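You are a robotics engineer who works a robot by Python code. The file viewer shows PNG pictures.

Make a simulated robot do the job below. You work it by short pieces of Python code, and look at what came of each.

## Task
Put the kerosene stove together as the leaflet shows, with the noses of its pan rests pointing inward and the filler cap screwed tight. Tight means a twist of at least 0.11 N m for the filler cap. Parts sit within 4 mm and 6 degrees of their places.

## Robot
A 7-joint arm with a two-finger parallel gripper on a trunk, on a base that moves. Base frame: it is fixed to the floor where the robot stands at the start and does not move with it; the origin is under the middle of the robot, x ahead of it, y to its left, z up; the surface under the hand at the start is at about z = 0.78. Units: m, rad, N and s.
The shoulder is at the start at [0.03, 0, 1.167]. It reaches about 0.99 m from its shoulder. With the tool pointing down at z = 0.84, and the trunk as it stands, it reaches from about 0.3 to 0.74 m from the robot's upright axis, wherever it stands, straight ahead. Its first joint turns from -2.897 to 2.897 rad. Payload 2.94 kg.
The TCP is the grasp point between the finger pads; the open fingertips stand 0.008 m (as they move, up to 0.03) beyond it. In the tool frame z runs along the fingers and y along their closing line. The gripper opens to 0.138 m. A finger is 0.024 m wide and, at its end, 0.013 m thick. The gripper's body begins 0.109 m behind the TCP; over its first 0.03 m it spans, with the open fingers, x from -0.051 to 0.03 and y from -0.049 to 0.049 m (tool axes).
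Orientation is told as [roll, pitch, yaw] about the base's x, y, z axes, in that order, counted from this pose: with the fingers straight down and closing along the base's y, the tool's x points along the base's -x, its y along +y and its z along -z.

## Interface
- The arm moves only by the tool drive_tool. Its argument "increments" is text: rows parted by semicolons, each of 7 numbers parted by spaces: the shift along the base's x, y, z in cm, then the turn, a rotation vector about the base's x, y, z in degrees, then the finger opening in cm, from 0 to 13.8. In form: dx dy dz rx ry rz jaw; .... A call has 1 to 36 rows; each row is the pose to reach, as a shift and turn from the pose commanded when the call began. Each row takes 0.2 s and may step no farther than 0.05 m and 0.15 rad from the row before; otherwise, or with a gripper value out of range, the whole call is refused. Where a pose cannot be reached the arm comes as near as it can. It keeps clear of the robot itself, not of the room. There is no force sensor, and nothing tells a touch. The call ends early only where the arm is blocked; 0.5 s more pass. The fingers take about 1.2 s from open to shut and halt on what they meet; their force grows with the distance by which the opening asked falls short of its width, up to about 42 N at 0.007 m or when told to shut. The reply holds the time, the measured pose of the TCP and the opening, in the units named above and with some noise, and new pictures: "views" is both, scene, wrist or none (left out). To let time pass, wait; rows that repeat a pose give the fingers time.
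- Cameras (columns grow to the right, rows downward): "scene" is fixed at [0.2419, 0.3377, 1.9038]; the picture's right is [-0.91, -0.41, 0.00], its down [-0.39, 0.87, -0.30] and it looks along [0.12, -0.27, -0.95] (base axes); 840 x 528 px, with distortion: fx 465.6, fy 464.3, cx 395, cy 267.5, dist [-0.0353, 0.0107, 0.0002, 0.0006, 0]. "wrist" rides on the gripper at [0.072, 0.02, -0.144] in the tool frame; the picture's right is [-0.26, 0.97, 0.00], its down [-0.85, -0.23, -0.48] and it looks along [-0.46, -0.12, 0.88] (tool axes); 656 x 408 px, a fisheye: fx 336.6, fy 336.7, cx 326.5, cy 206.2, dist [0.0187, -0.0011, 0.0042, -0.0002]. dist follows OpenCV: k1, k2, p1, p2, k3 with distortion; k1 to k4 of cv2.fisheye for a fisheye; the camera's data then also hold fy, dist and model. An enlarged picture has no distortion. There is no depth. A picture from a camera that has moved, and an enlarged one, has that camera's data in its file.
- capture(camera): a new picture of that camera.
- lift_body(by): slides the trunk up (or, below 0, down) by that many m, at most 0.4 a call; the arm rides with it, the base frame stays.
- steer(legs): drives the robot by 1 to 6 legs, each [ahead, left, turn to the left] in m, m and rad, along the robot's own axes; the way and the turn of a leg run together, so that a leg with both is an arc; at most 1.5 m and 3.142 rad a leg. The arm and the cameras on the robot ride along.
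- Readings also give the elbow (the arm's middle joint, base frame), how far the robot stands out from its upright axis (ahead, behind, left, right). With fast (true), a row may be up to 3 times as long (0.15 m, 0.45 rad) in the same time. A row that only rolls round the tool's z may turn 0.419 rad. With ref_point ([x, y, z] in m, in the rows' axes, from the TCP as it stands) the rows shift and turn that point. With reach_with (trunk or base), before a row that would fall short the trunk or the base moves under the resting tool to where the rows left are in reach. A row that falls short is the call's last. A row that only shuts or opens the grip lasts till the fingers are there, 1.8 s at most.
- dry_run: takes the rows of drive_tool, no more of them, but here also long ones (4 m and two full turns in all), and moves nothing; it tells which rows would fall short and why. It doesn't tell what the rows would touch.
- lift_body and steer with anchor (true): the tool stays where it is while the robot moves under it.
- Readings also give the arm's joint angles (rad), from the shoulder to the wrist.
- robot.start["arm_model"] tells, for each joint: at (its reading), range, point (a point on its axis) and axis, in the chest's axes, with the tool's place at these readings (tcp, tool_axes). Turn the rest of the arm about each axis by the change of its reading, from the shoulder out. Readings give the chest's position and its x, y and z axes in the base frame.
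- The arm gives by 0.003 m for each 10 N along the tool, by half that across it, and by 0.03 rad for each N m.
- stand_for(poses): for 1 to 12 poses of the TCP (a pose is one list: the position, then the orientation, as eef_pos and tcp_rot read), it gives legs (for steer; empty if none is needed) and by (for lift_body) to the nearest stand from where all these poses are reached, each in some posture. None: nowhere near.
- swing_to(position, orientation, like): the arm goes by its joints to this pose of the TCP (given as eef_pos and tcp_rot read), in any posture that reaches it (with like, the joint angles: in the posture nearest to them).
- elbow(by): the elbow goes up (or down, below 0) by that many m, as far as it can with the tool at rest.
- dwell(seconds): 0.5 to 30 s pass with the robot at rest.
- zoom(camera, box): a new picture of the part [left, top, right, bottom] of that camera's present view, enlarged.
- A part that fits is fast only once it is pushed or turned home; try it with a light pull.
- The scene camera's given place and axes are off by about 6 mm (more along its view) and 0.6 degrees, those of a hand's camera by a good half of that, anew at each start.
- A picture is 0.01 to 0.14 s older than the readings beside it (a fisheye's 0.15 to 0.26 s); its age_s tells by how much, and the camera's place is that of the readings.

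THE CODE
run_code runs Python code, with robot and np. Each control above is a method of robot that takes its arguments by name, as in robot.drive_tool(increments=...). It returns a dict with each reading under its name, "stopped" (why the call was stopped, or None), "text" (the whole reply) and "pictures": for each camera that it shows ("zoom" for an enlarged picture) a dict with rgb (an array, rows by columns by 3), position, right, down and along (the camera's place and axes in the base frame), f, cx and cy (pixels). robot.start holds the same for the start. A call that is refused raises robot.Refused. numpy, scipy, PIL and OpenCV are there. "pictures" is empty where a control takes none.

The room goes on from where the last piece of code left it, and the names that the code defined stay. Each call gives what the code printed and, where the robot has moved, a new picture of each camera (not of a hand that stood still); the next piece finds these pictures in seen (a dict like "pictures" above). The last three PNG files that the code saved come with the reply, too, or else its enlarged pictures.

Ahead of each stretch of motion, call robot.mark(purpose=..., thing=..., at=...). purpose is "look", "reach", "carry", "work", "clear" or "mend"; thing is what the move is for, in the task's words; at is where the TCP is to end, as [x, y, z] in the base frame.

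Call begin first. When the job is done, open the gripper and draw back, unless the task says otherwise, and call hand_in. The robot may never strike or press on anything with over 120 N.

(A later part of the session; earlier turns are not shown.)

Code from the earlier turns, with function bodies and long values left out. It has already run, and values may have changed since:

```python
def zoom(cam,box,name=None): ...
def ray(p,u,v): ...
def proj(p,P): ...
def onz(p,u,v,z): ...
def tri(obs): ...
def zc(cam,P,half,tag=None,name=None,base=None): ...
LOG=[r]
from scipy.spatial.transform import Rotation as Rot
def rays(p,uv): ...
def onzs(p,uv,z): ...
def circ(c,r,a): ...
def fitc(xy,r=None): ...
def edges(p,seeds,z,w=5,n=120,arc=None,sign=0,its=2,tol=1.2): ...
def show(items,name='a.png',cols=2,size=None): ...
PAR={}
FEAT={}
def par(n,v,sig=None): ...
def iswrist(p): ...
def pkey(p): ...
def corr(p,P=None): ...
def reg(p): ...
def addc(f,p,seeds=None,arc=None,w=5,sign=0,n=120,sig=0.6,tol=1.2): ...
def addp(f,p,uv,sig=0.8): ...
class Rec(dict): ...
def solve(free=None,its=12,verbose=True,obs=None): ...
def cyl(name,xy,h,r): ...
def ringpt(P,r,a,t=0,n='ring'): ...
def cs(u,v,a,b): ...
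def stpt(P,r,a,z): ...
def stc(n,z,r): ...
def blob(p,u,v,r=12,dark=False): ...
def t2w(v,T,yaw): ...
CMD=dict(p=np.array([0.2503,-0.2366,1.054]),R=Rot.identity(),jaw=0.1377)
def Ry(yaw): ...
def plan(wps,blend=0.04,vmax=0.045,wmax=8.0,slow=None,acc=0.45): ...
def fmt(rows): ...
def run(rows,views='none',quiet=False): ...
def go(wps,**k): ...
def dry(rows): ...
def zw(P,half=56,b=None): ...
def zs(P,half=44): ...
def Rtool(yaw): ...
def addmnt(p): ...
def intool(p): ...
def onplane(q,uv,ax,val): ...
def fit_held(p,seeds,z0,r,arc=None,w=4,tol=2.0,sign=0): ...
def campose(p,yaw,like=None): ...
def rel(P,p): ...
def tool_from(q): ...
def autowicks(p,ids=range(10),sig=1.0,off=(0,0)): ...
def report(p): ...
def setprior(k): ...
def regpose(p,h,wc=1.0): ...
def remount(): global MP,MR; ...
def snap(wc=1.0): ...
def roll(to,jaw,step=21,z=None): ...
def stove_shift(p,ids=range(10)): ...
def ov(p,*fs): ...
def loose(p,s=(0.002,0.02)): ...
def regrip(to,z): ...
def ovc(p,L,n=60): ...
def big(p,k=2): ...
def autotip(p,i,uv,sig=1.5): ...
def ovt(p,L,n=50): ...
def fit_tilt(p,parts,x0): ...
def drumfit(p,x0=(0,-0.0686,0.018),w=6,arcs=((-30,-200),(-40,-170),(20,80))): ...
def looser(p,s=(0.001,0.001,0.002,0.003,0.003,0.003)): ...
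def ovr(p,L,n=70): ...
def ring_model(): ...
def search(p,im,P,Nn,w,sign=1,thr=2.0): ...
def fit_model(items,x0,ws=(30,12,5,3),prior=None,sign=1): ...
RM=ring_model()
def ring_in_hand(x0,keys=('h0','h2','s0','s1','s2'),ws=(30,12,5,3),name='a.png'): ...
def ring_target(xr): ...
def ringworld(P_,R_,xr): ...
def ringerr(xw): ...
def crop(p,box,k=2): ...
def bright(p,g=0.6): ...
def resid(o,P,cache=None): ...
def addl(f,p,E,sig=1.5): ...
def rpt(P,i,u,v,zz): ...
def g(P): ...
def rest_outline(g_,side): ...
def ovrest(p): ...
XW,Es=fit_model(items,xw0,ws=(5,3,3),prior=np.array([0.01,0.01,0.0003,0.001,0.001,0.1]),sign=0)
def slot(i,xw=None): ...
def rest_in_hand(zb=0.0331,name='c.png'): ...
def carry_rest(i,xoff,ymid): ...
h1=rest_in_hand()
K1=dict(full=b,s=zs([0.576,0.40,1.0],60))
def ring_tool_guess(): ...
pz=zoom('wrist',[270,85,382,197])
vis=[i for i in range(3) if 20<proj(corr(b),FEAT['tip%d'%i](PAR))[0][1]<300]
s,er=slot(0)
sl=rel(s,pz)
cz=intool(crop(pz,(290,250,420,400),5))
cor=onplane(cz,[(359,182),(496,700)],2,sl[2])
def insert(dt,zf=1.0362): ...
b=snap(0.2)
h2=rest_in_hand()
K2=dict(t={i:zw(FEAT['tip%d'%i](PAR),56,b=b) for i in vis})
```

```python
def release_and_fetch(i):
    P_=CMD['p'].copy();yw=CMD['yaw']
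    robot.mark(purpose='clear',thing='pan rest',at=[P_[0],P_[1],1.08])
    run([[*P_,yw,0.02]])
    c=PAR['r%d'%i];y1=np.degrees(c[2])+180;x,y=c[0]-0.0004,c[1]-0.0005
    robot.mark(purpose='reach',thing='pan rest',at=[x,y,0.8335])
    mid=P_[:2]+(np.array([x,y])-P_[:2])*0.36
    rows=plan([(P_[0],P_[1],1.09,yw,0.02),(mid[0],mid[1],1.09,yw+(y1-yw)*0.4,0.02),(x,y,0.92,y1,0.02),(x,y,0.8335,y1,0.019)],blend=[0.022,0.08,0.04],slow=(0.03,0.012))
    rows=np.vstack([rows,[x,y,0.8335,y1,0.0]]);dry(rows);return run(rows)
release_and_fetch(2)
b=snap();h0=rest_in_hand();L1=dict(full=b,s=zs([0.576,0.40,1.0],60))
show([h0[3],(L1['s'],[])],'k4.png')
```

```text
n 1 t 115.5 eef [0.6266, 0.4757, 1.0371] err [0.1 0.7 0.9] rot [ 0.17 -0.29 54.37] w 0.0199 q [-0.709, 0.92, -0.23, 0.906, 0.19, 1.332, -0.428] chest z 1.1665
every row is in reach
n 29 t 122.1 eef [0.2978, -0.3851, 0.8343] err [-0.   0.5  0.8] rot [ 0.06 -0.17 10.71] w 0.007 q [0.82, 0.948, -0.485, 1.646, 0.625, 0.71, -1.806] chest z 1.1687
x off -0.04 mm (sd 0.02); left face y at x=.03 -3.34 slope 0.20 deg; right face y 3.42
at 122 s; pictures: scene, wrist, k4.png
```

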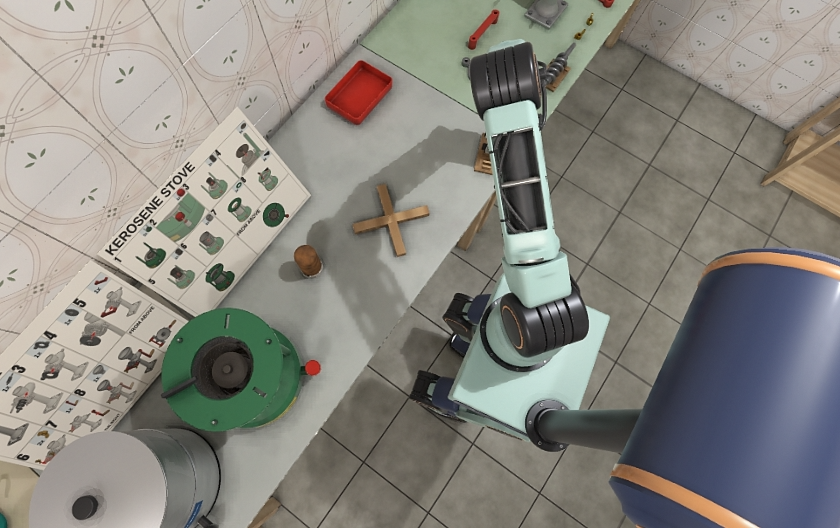

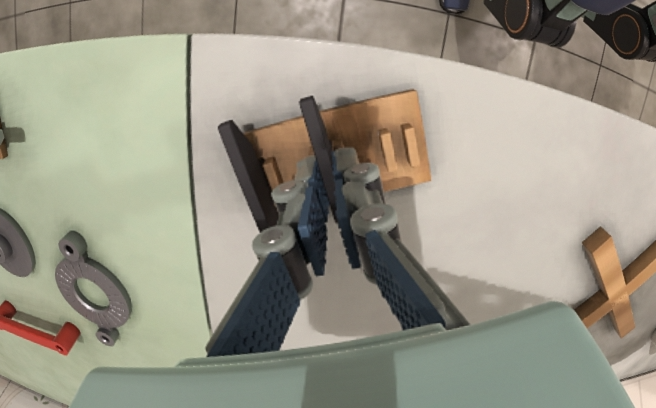

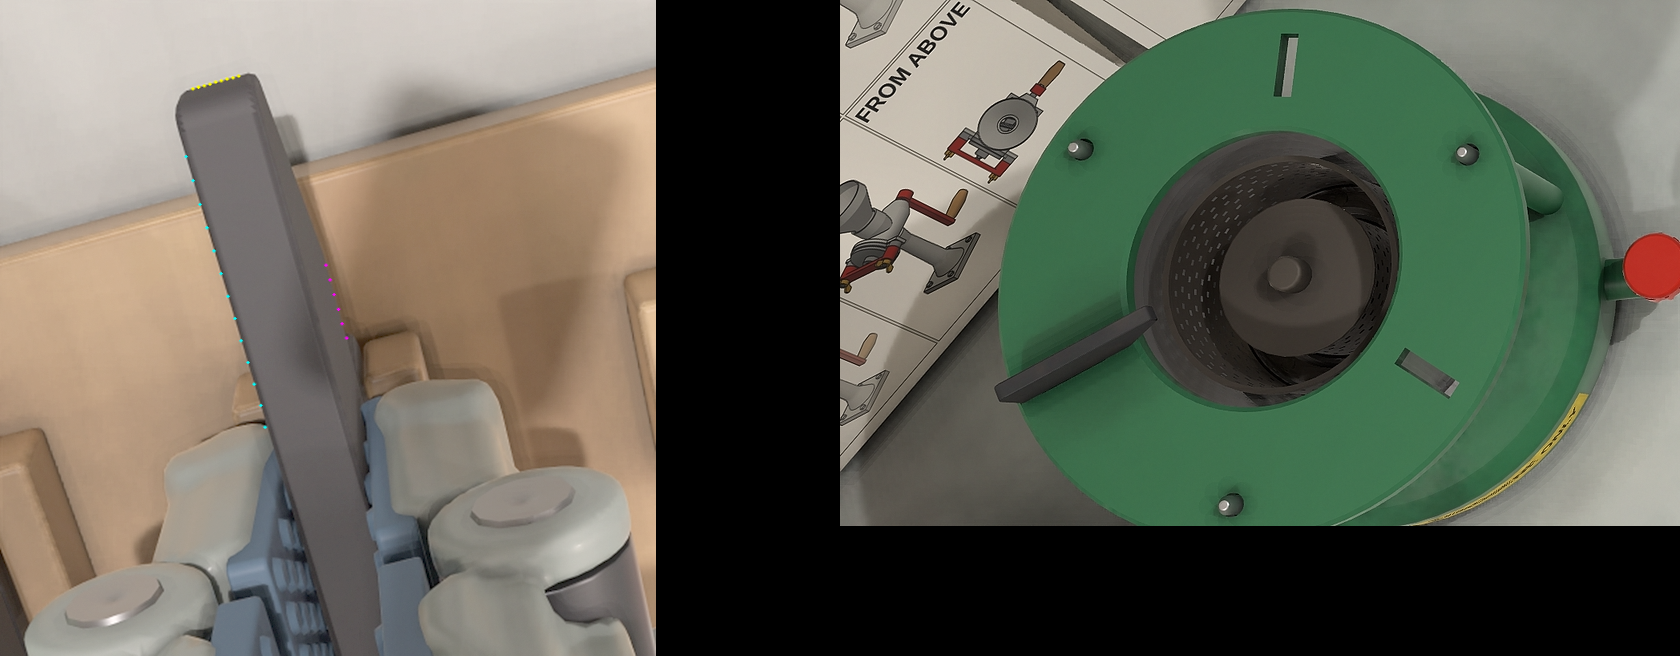

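```python
def approach(i,ymid):
    global b,pz,h1,vis,TT
    rows=carry_rest(i,h0[0],ymid);print(len(rows));dry(rows);run(rows)
    b=snap();h1=rest_in_hand();pz=zoom('wrist',[270,85,382,197])
    vis=[k for k in range(3) if 20<proj(corr(b),FEAT['tip%d'%k](PAR))[0][1]<300]
    TT={k:crop(zw(FEAT['tip%d'%k](PAR),56,b=b),(228,228,460,460),3) for k in vis}
    print(vis)
    show([ov(TT[k],'tip%d'%k) for k in vis],'k1.png',cols=2)
    xg=ring_tool_guess();Rg=Rot.from_rotvec(xg[3:]).as_matrix();cp=crop(pz,(290,250,420,400),5)
    show([h1[3],(bright(cp),[proj(intool(cp),RM['s%d'%i][0]@Rg.T+xg[:3])])],'k2.png')
approach(1,0.62)
```

```text
29
every row is in reach
n 29 t 128.7 eef [0.4868, 0.4127, 1.0577] err [ 0.6  2.1 -0.3] rot [ -0.29  -0.17 174.35] w 0.007 q [-0.918, 0.459, -0.335, 1.665, 0.175, 1.047, -2.517] chest z 1.1669
x off 0.02 mm (sd 0.59); left face y at x=.03 -3.31 slope 0.47 deg; right face y 3.50
[0, 2]
at 129 s; pictures: scene, wrist, k1.png, k2.png
```

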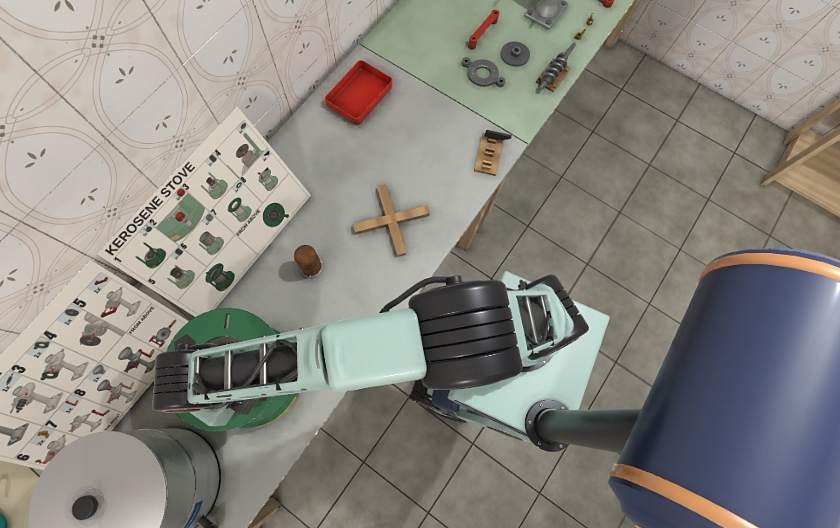

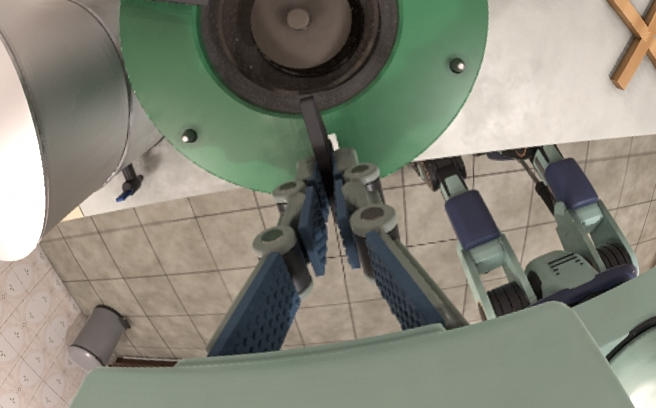

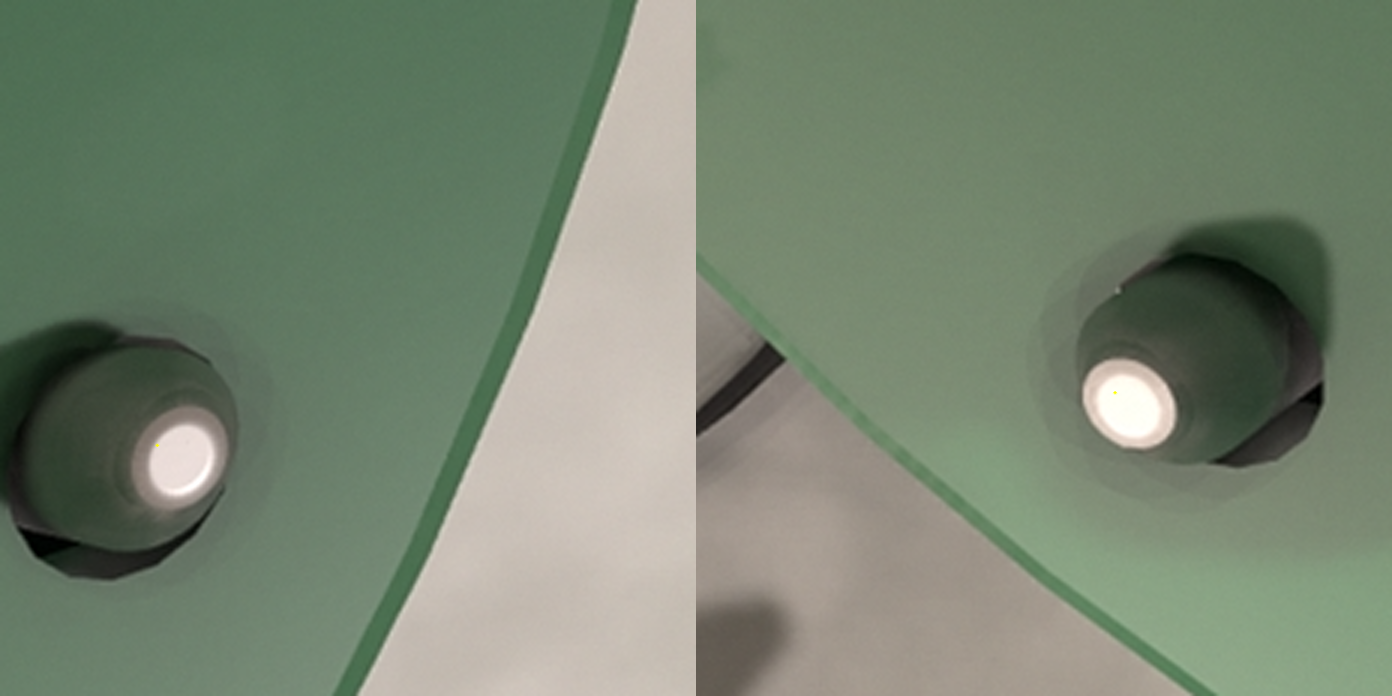

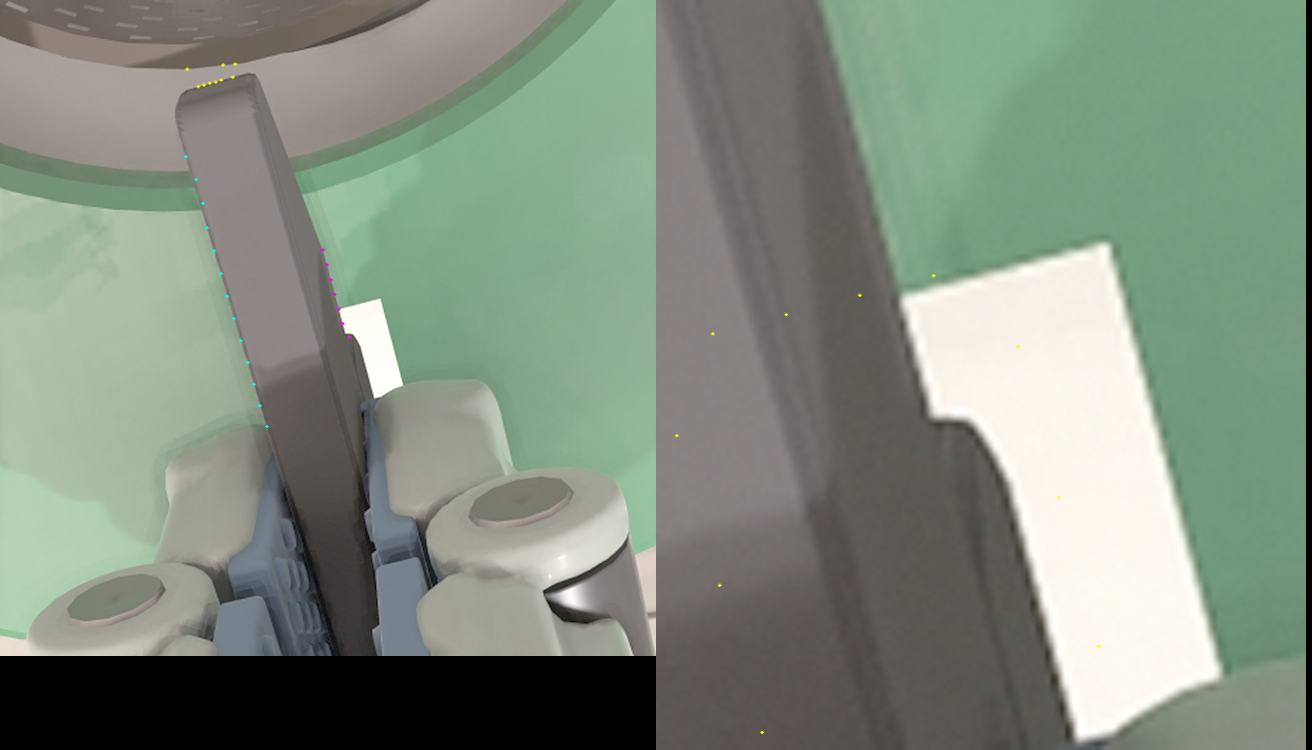

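```python
def measure(i,tips,cor,tab):
    for k,uv in tips.items(): addp('tip%d'%k,TT[k],uv,3)
    looser(pz);solve(verbose=['st']);report(pz)
    sl=rel(slot(i)[0],pz);print('slot centre in tool (model)',sl)
    cz=intool(crop(pz,(290,250,420,400),5))
    c_=onplane(cz,cor,2,sl[2]);sx,sy=c_[0,0]-0.0143,c_[:,1].mean()-0.0039;print('slot seen x %.2f y %.2f'%(sx*1000,sy*1000))
    t_=onplane(cz,tab,2,0.047);print('tab',t_);tx,ty=t_[0,0]-0.0133,t_[1:,1].mean()-0.00325;print('tab x %.2f y %.2f'%(tx*1000,ty*1000))
    return np.array([sx-tx,sy-ty])
dt=measure(1,{0:(181,459),2:(434,404)},[(453,242),(567,675)],[(314,423),(354,495),(418,738)]);print(dt)
```

```text
st [ 0.5755  0.4018 -2.1906] +- [0.2 0.2 0.7]
bad [(7, 'knob_top', 2.3), (10, 'lid_top', 1.1), (108, 'tip0', 2.3)]
tool [0.4868 0.412  1.0572] minus cmd [ 0.66  1.43 -0.84] rot err deg [0.26 0.04 0.06]
slot centre in tool (model) [-0.0005  0.0017  0.0534]
slot seen x -0.02 y 2.52
tab [[0.0131 0.003  0.047 ]
 [0.0113 0.0034 0.047 ]
 [0.0058 0.0034 0.047 ]]
tab x -0.23 y 0.15
[0.0002 0.0024]
at 129 s; pictures: none, as the robot has not moved
```

```python
insert([0.0002,0.0023])
b=snap(0.2);looser(b);h2=rest_in_hand();show([h1[3],h2[3]],'k3.png',cols=2)
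```

```text
n 7 t 130.4 eef [0.487, 0.4079, 1.0365] err [ 0.9 -0.3  0.3] rot [ -0.11  -0.06 174.47] w 0.007 q [-0.904, 0.48, -0.323, 1.696, 0.18, 0.991, -2.529] chest z 1.1669
x off 0.72 mm (sd 0.46); left face y at x=.03 -3.29 slope 0.03 deg; right face y 3.47
at 130 s; pictures: scene, wrist, k3.png
```

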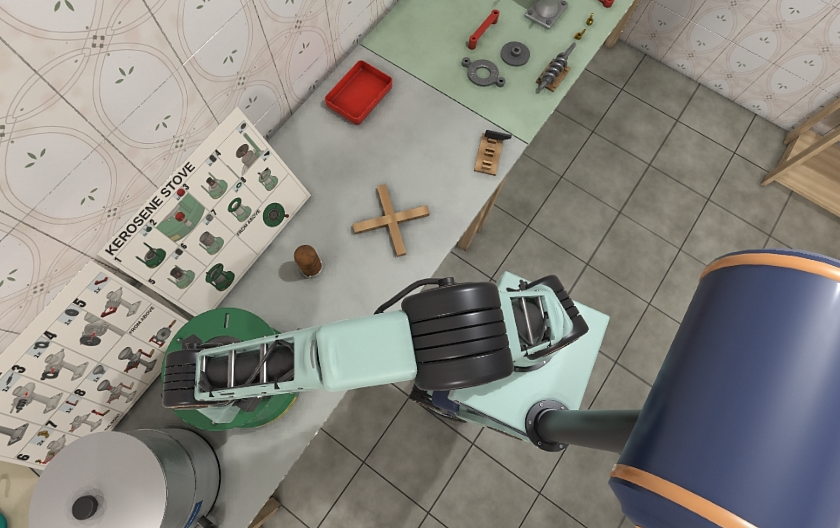

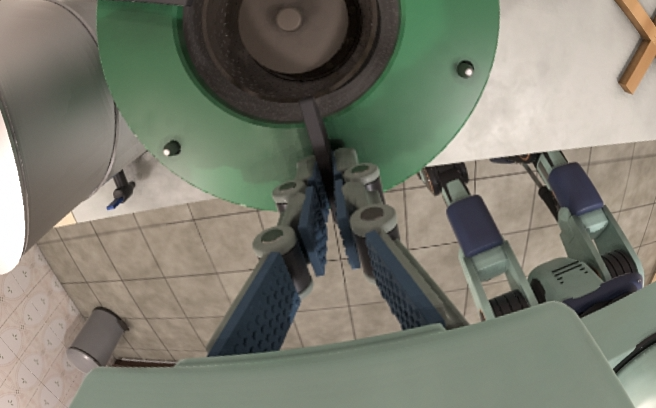

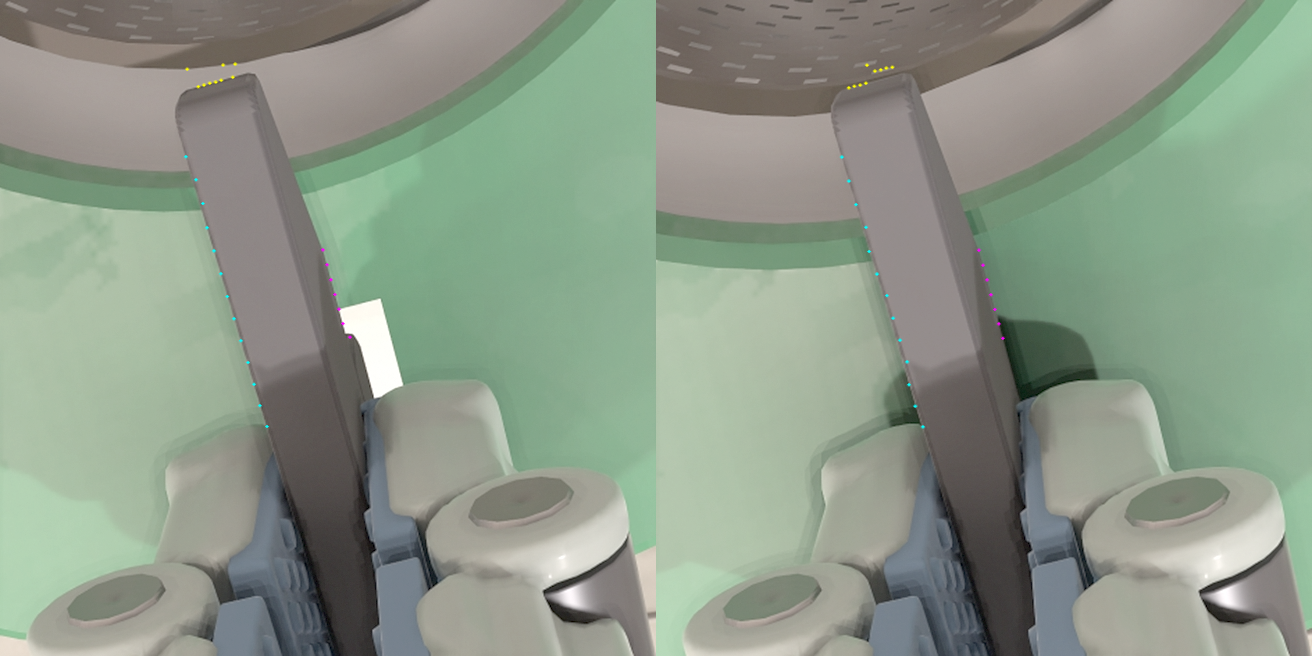

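```python
release_and_fetch(3)
b=snap();h0=rest_in_hand();L2=dict(full=b,s=zs([0.576,0.40,1.0],60))
sb=zs([0.59,0.35,1.003],44)
XW2,Es=fit_model([(corr(sb),RM['s2'])],XW,ws=(5,3,3),prior=np.array([0.01,0.01,0.0001,0.0005,0.0005,0.002]),sign=0);print(slot(2)[0],slot(2,XW2)[0])
show([h0[3],(L2['s'],[])],'k4.png')
```

```text
n 1 t 131.1 eef [0.488, 0.4075, 1.0367] err [ 1.9 -0.7  0.5] rot [  0.    -0.06 174.47] w 0.02 q [-0.904, 0.48, -0.325, 1.696, 0.178, 0.993, -2.529] chest z 1.1669
every row is in reach
n 29 t 137.7 eef [0.3061, -0.425, 0.8335] err [0.5 1.8 0. ] rot [ 0.17  0.   10.77] w 0.007 q [0.7, 1.131, -0.777, 1.464, 0.909, 0.935, -1.937] chest z 1.1667
x off -0.24 mm (sd 0.02); left face y at x=.03 -3.08 slope 0.54 deg; right face y 3.37
n [24] median |res| 0.28
[0.6122 0.3204 1.0038] [0.6126 0.3192 1.0038]
at 138 s; pictures: scene, wrist, k4.png
```

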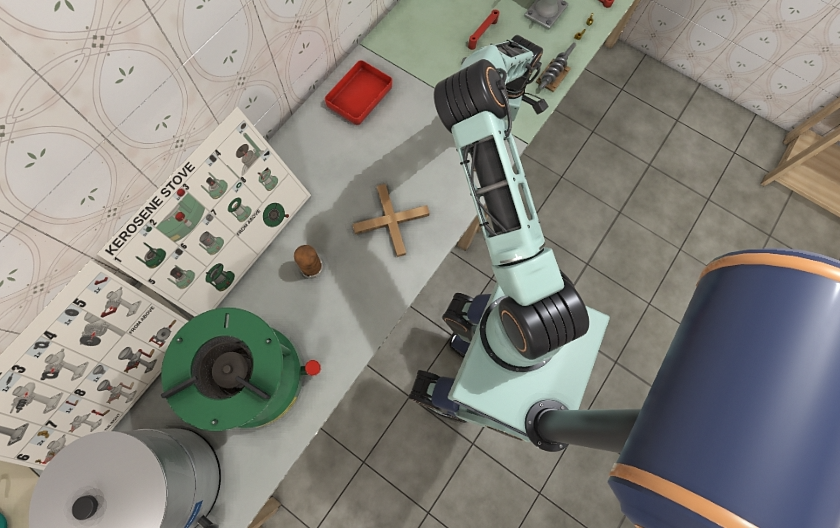

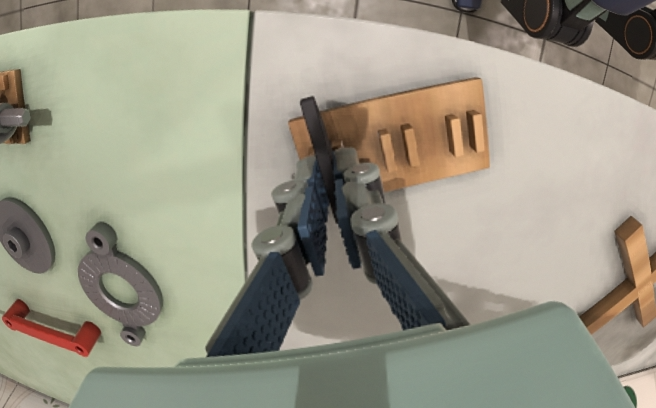

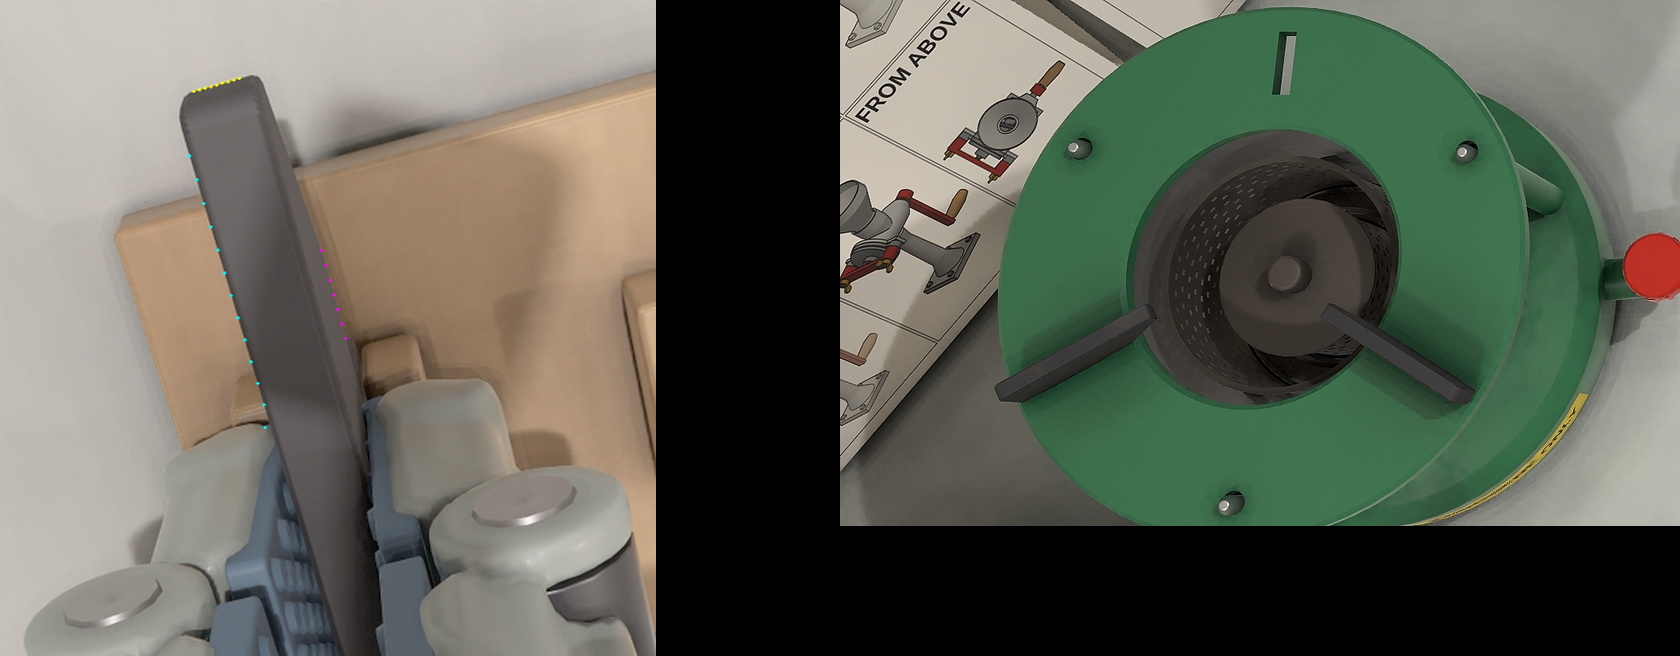

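```python
XW=XW2.copy()
approach(2,0.62)
```

```text
27
every row is in reach
n 27 t 143.3 eef [0.6128, 0.3195, 1.0578] err [ 0.3  0.1 -0.2] rot [  0.17   0.   -65.37] w 0.007 q [-1.103, 1.103, -1.436, 1.384, 1.087, 1.536, 0.902] chest z 1.1676
x off -0.22 mm (sd 0.80); left face y at x=.03 -3.35 slope 0.21 deg; right face y 3.40
[0, 1]
at 143 s; pictures: scene, wrist, k1.png, k2.png
```

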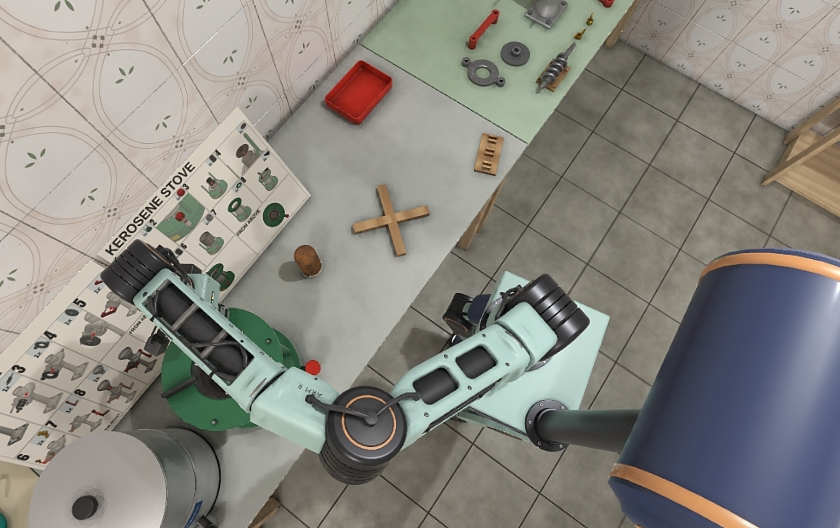

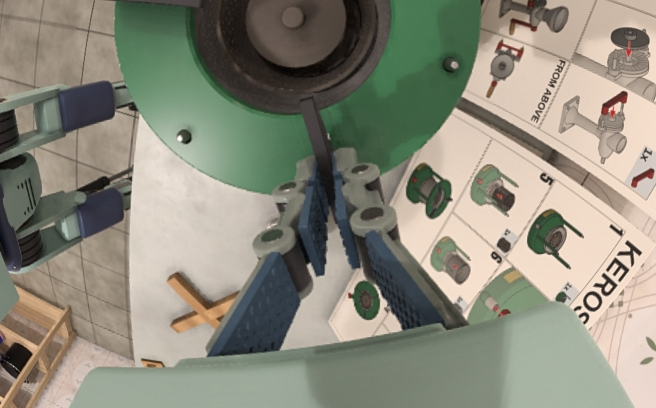

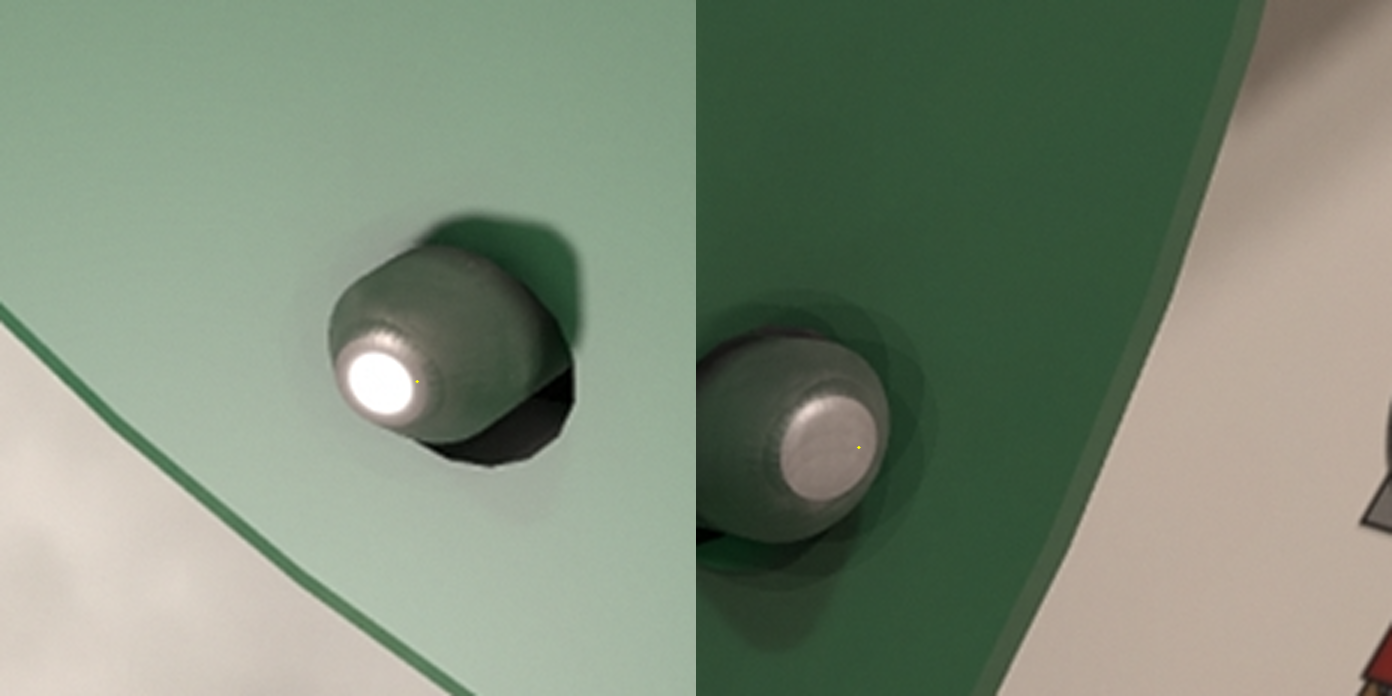

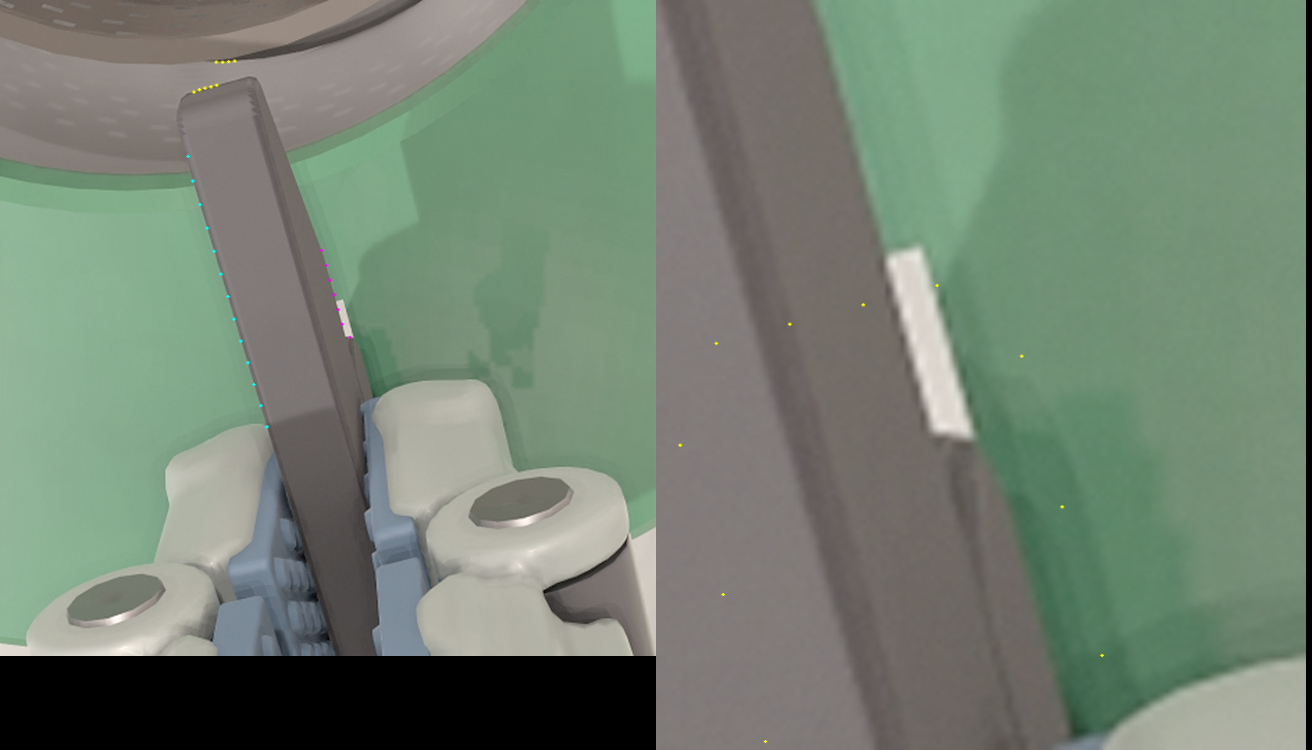

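```python
dt=measure(2,{0:(380,383),1:(133,447)},[(264,246),(318,436)],[(318,441),(354,515),(416,735)]);print(dt,LOG[-1]['elbow'])
assert np.abs(dt).max()<0.0025
insert(dt)
b=snap(0.2);looser(b);h2=rest_in_hand();show([h1[3],h2[3]],'k3.png',cols=2)
```

```text
st [ 0.5755  0.4018 -2.1906] +- [0.2 0.2 0.7]
bad [(7, 'knob_top', 2.3), (10, 'lid_top', 1.1), (108, 'tip0', 2.3)]
tool [0.6144 0.32   1.0577] minus cmd [ 1.96  0.56 -0.31] rot err deg [ 0.03 -0.16  0.13]
slot centre in tool (model) [ 0.0001 -0.0022  0.0539]
slot seen x 0.81 y -1.45
tab [[0.0127 0.003  0.047 ]
 [0.0109 0.0033 0.047 ]
 [0.0059 0.0034 0.047 ]]
tab x -0.63 y 0.11
[ 0.0014 -0.0016] [0.265, 0.3746, 1.3253]
n 7 t 145.2 eef [0.6118, 0.3212, 1.0373] err [1.4 1.1 1.1] rot [  0.17   0.   -65.37] w 0.007 q [-1.114, 1.119, -1.412, 1.422, 1.1, 1.492, 0.888] chest z 1.1676
x off -0.20 mm (sd 0.61); left face y at x=.03 -3.22 slope 0.35 deg; right face y 3.40
at 145 s; pictures: scene, wrist, k3.png
```

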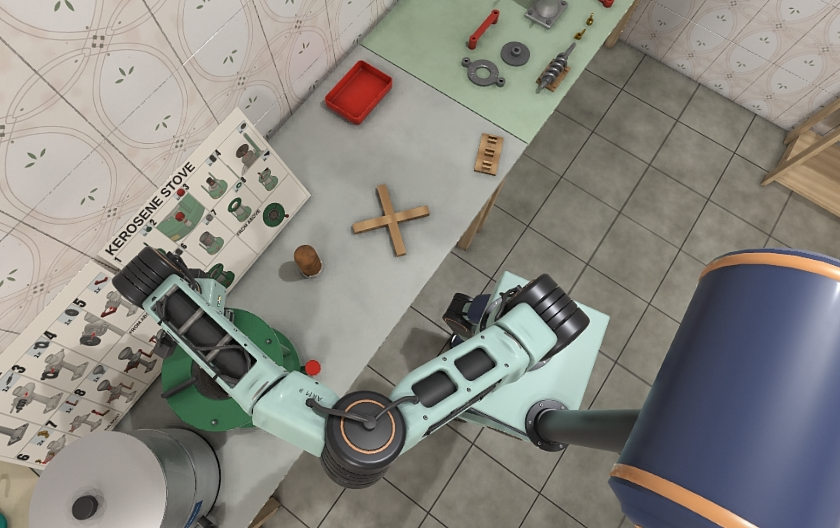

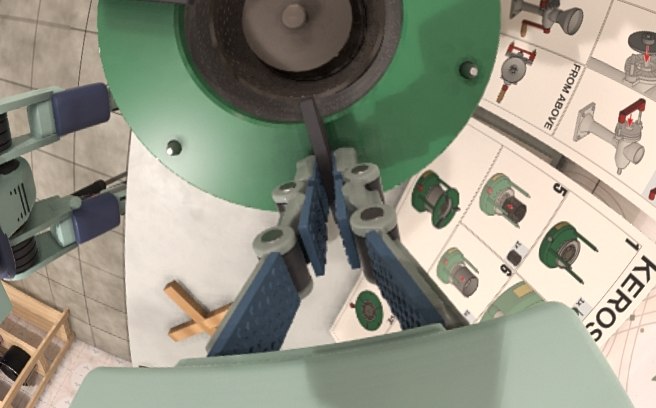

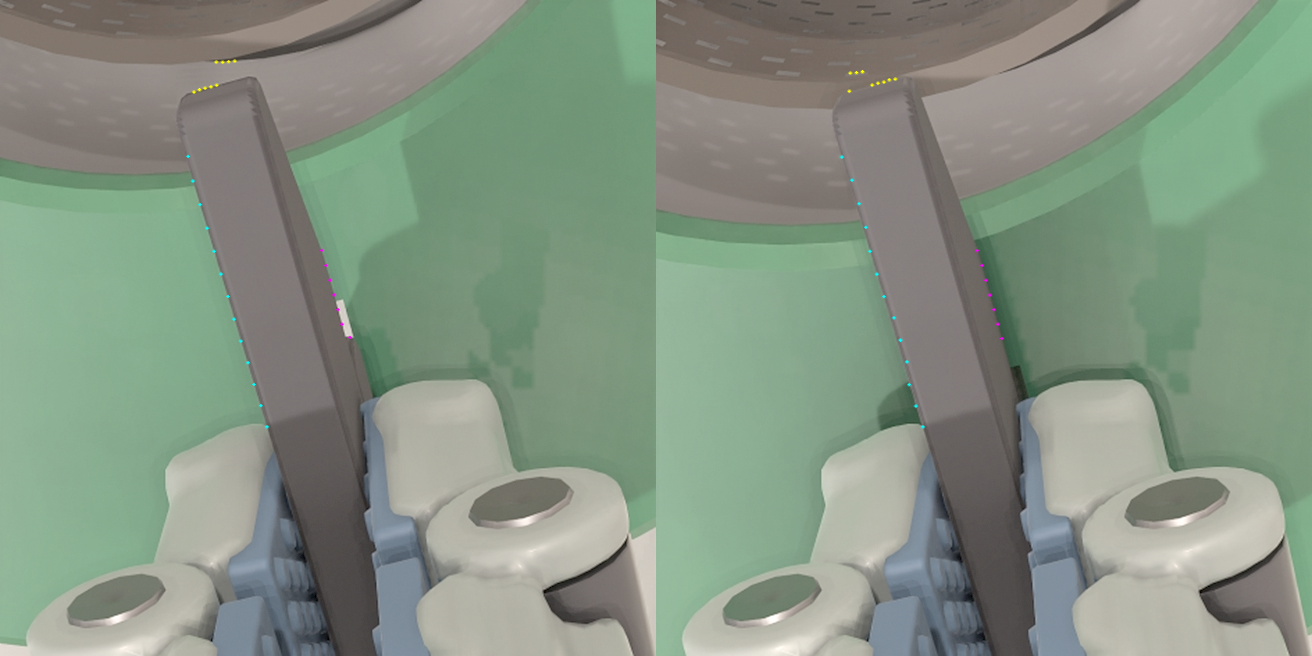

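```python
P_=CMD['p'].copy(); yw=CMD['yaw']
print(P_,yw)
robot.mark(purpose='clear',thing='pan rest',at=[0.45,0.05,1.12])
r=run([[*P_,yw,0.02]])
try:
    print(r['text'][:600])
except Exception as e:
    print(r)
import inspect
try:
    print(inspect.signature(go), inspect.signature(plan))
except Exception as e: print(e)
```

```text
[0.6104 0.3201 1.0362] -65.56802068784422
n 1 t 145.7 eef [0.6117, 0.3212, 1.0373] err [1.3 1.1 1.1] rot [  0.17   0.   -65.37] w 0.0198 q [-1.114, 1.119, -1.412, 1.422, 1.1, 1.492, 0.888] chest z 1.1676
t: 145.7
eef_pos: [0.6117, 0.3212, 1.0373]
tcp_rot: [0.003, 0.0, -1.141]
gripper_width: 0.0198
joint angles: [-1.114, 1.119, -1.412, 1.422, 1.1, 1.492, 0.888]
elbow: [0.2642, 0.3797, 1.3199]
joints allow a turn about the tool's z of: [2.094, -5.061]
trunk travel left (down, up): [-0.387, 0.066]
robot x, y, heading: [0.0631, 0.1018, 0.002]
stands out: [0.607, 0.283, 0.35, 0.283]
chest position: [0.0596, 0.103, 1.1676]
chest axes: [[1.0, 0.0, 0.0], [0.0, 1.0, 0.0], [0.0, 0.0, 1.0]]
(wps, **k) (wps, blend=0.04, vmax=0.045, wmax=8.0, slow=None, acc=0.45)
at 146 s; pictures: scene, wrist
```

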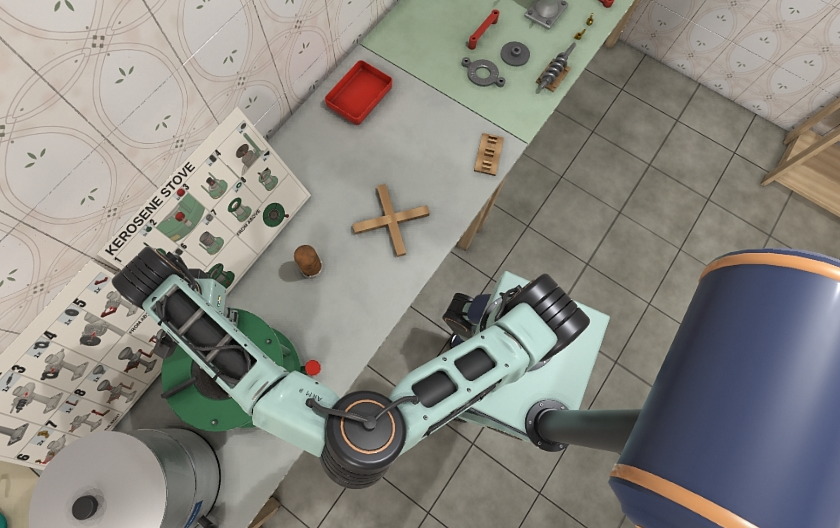

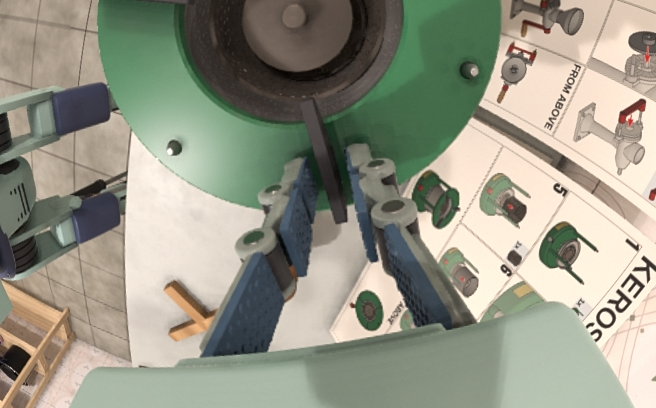

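```python
wps=[(P_[0],P_[1],1.095,yw,0.02),(0.45,0.05,1.12,-45,0.08)]
rows=plan(wps,blend=0.025)
for x in rows: print(np.round(x,3))
d=dry(rows)
try: print(d['text'][:600])
except Exception: print(d)
```

```text
[  0.61    0.32    1.046 -65.568   0.02 ]
[  0.61    0.32    1.073 -65.561   0.02 ]
[  0.597   0.297   1.097 -63.783   0.025]
[  0.575   0.261   1.101 -61.039   0.033]
[  0.554   0.225   1.104 -58.295   0.041]
[  0.532   0.189   1.107 -55.55    0.049]
[  0.511   0.153   1.111 -52.806   0.057]
[  0.489   0.116   1.114 -50.062   0.065]
[  0.469   0.081   1.117 -47.386   0.073]
[  0.455   0.058   1.119 -45.616   0.078]
[  0.45   0.05   1.12 -45.     0.08]
every row is in reach
None
at 146 s; pictures: scene, wrist
```

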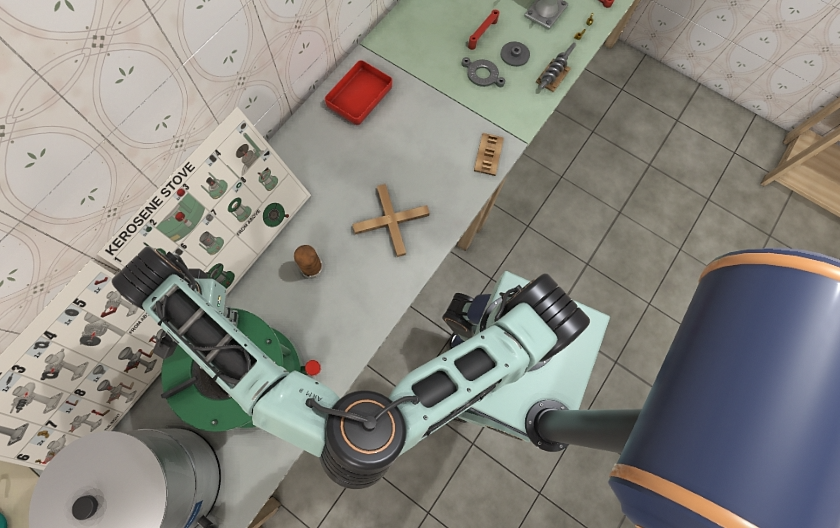

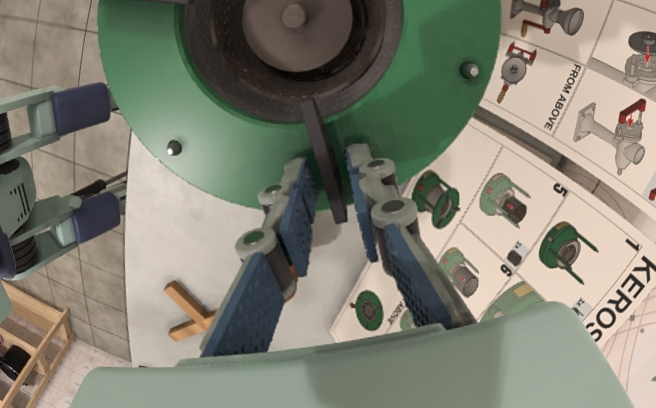

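```python
wps=[(P_[0],P_[1],1.115,yw,0.02),(0.45,0.05,1.12,-45,0.08)]
rows=plan(wps,blend=0.025)
for x in rows: print(np.round(x,3))
robot.mark(purpose='clear',thing='pan rest',at=[0.45,0.05,1.12])
r=run(rows)
print(r['stopped'])
pic=zs([0.576,0.40,0.98],85)
show([(pic,[])],'final.png')
```

```text
[  0.61    0.32    1.046 -65.568   0.02 ]
[  0.61    0.32    1.076 -65.568   0.02 ]
[  0.604   0.309   1.113 -64.699   0.023]
[  0.581   0.271   1.116 -61.853   0.031]
[  0.559   0.234   1.117 -58.991   0.039]
[  0.537   0.196   1.117 -56.129   0.048]
[  0.514   0.159   1.118 -53.267   0.056]
[  0.492   0.121   1.119 -50.405   0.064]
[  0.47    0.084   1.119 -47.584   0.072]
[  0.455   0.059   1.12  -45.666   0.078]
[  0.45   0.05   1.12 -45.     0.08]
n 11 t 148.9 eef [0.4527, 0.0495, 1.1187] err [ 2.7 -0.5 -1.3] rot [  0.11   0.17 -45.03] w 0.0801 q [-1.182, 0.677, -1.77, 2.042, 0.686, 1.326, -0.052] chest z 1.1674
None
at 149 s; pictures: scene, wrist, final.png
```

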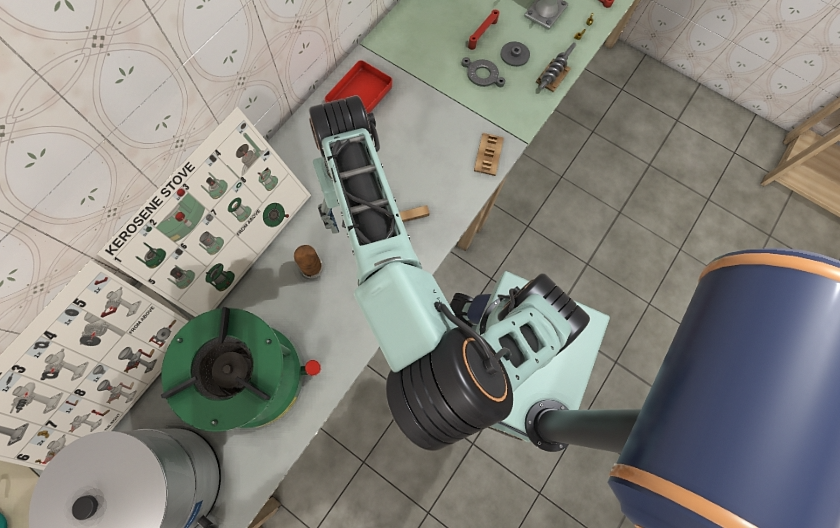

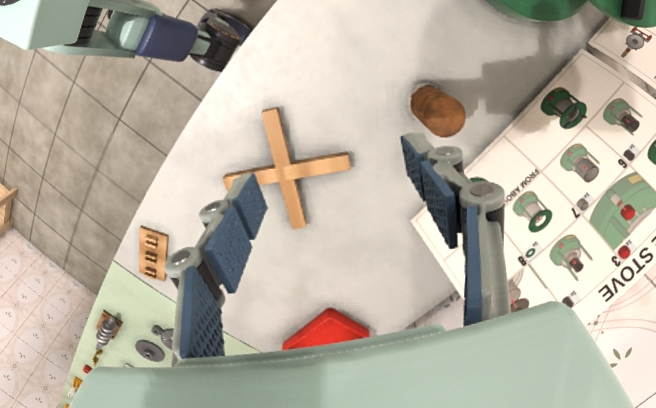

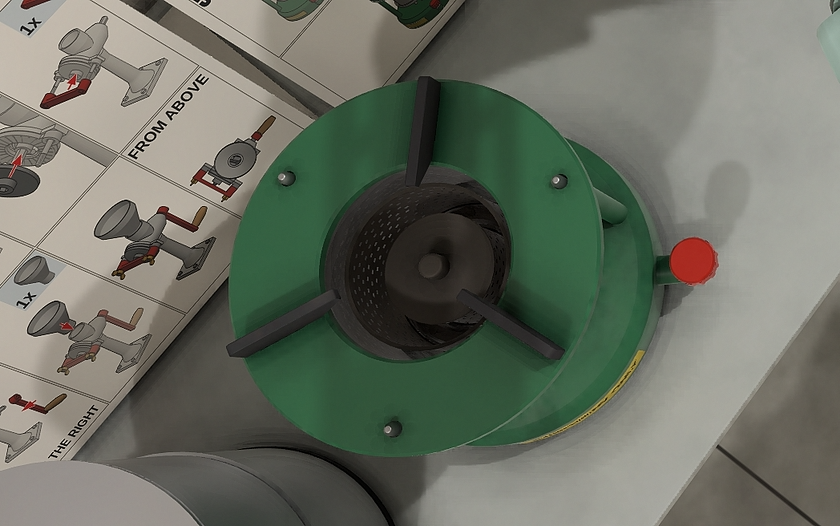

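```python
a=robot.zoom(camera='scene',box=[95,105,320,320])['pictures']['zoom']
b_=robot.zoom(camera='scene',box=[225,170,320,245])['pictures']['zoom']
c_=robot.zoom(camera='scene',box=[155,300,335,435])['pictures']['zoom']
from PIL import Image
Image.fromarray(a['rgb']).save('l1.png');Image.fromarray(b_['rgb']).save('l2.png');Image.fromarray(c_['rgb']).save('l3.png')
```

```text
at 149 s; pictures: l1.png, l2.png, l3.png
```

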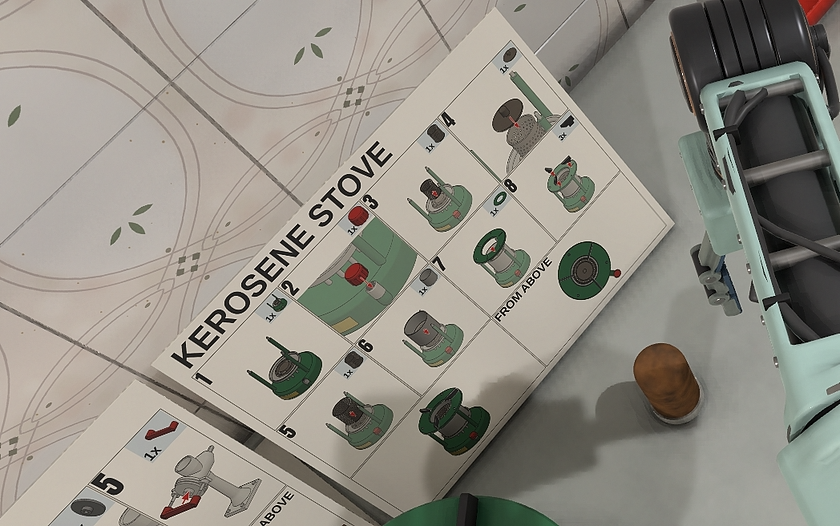

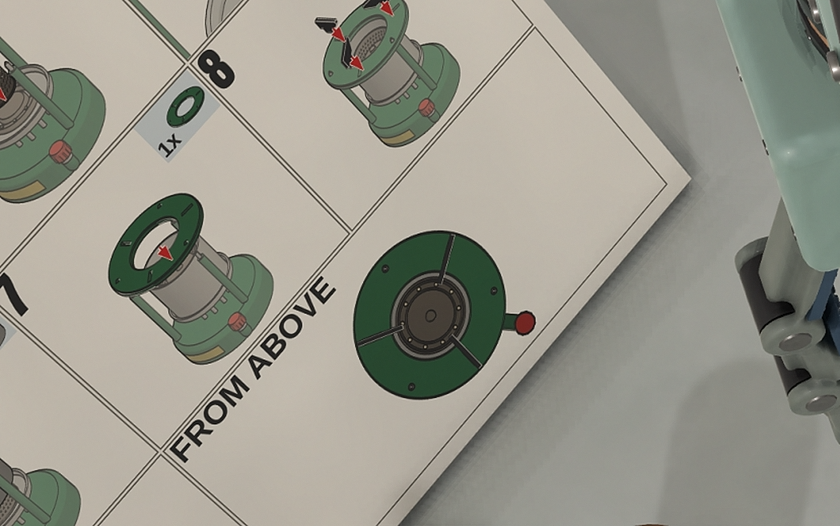

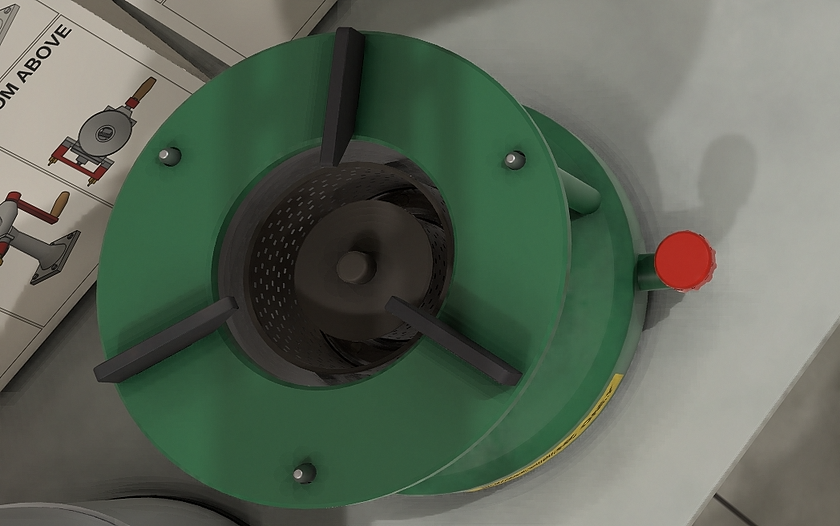

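Request:
hand_in()

```text
Handed in.
```

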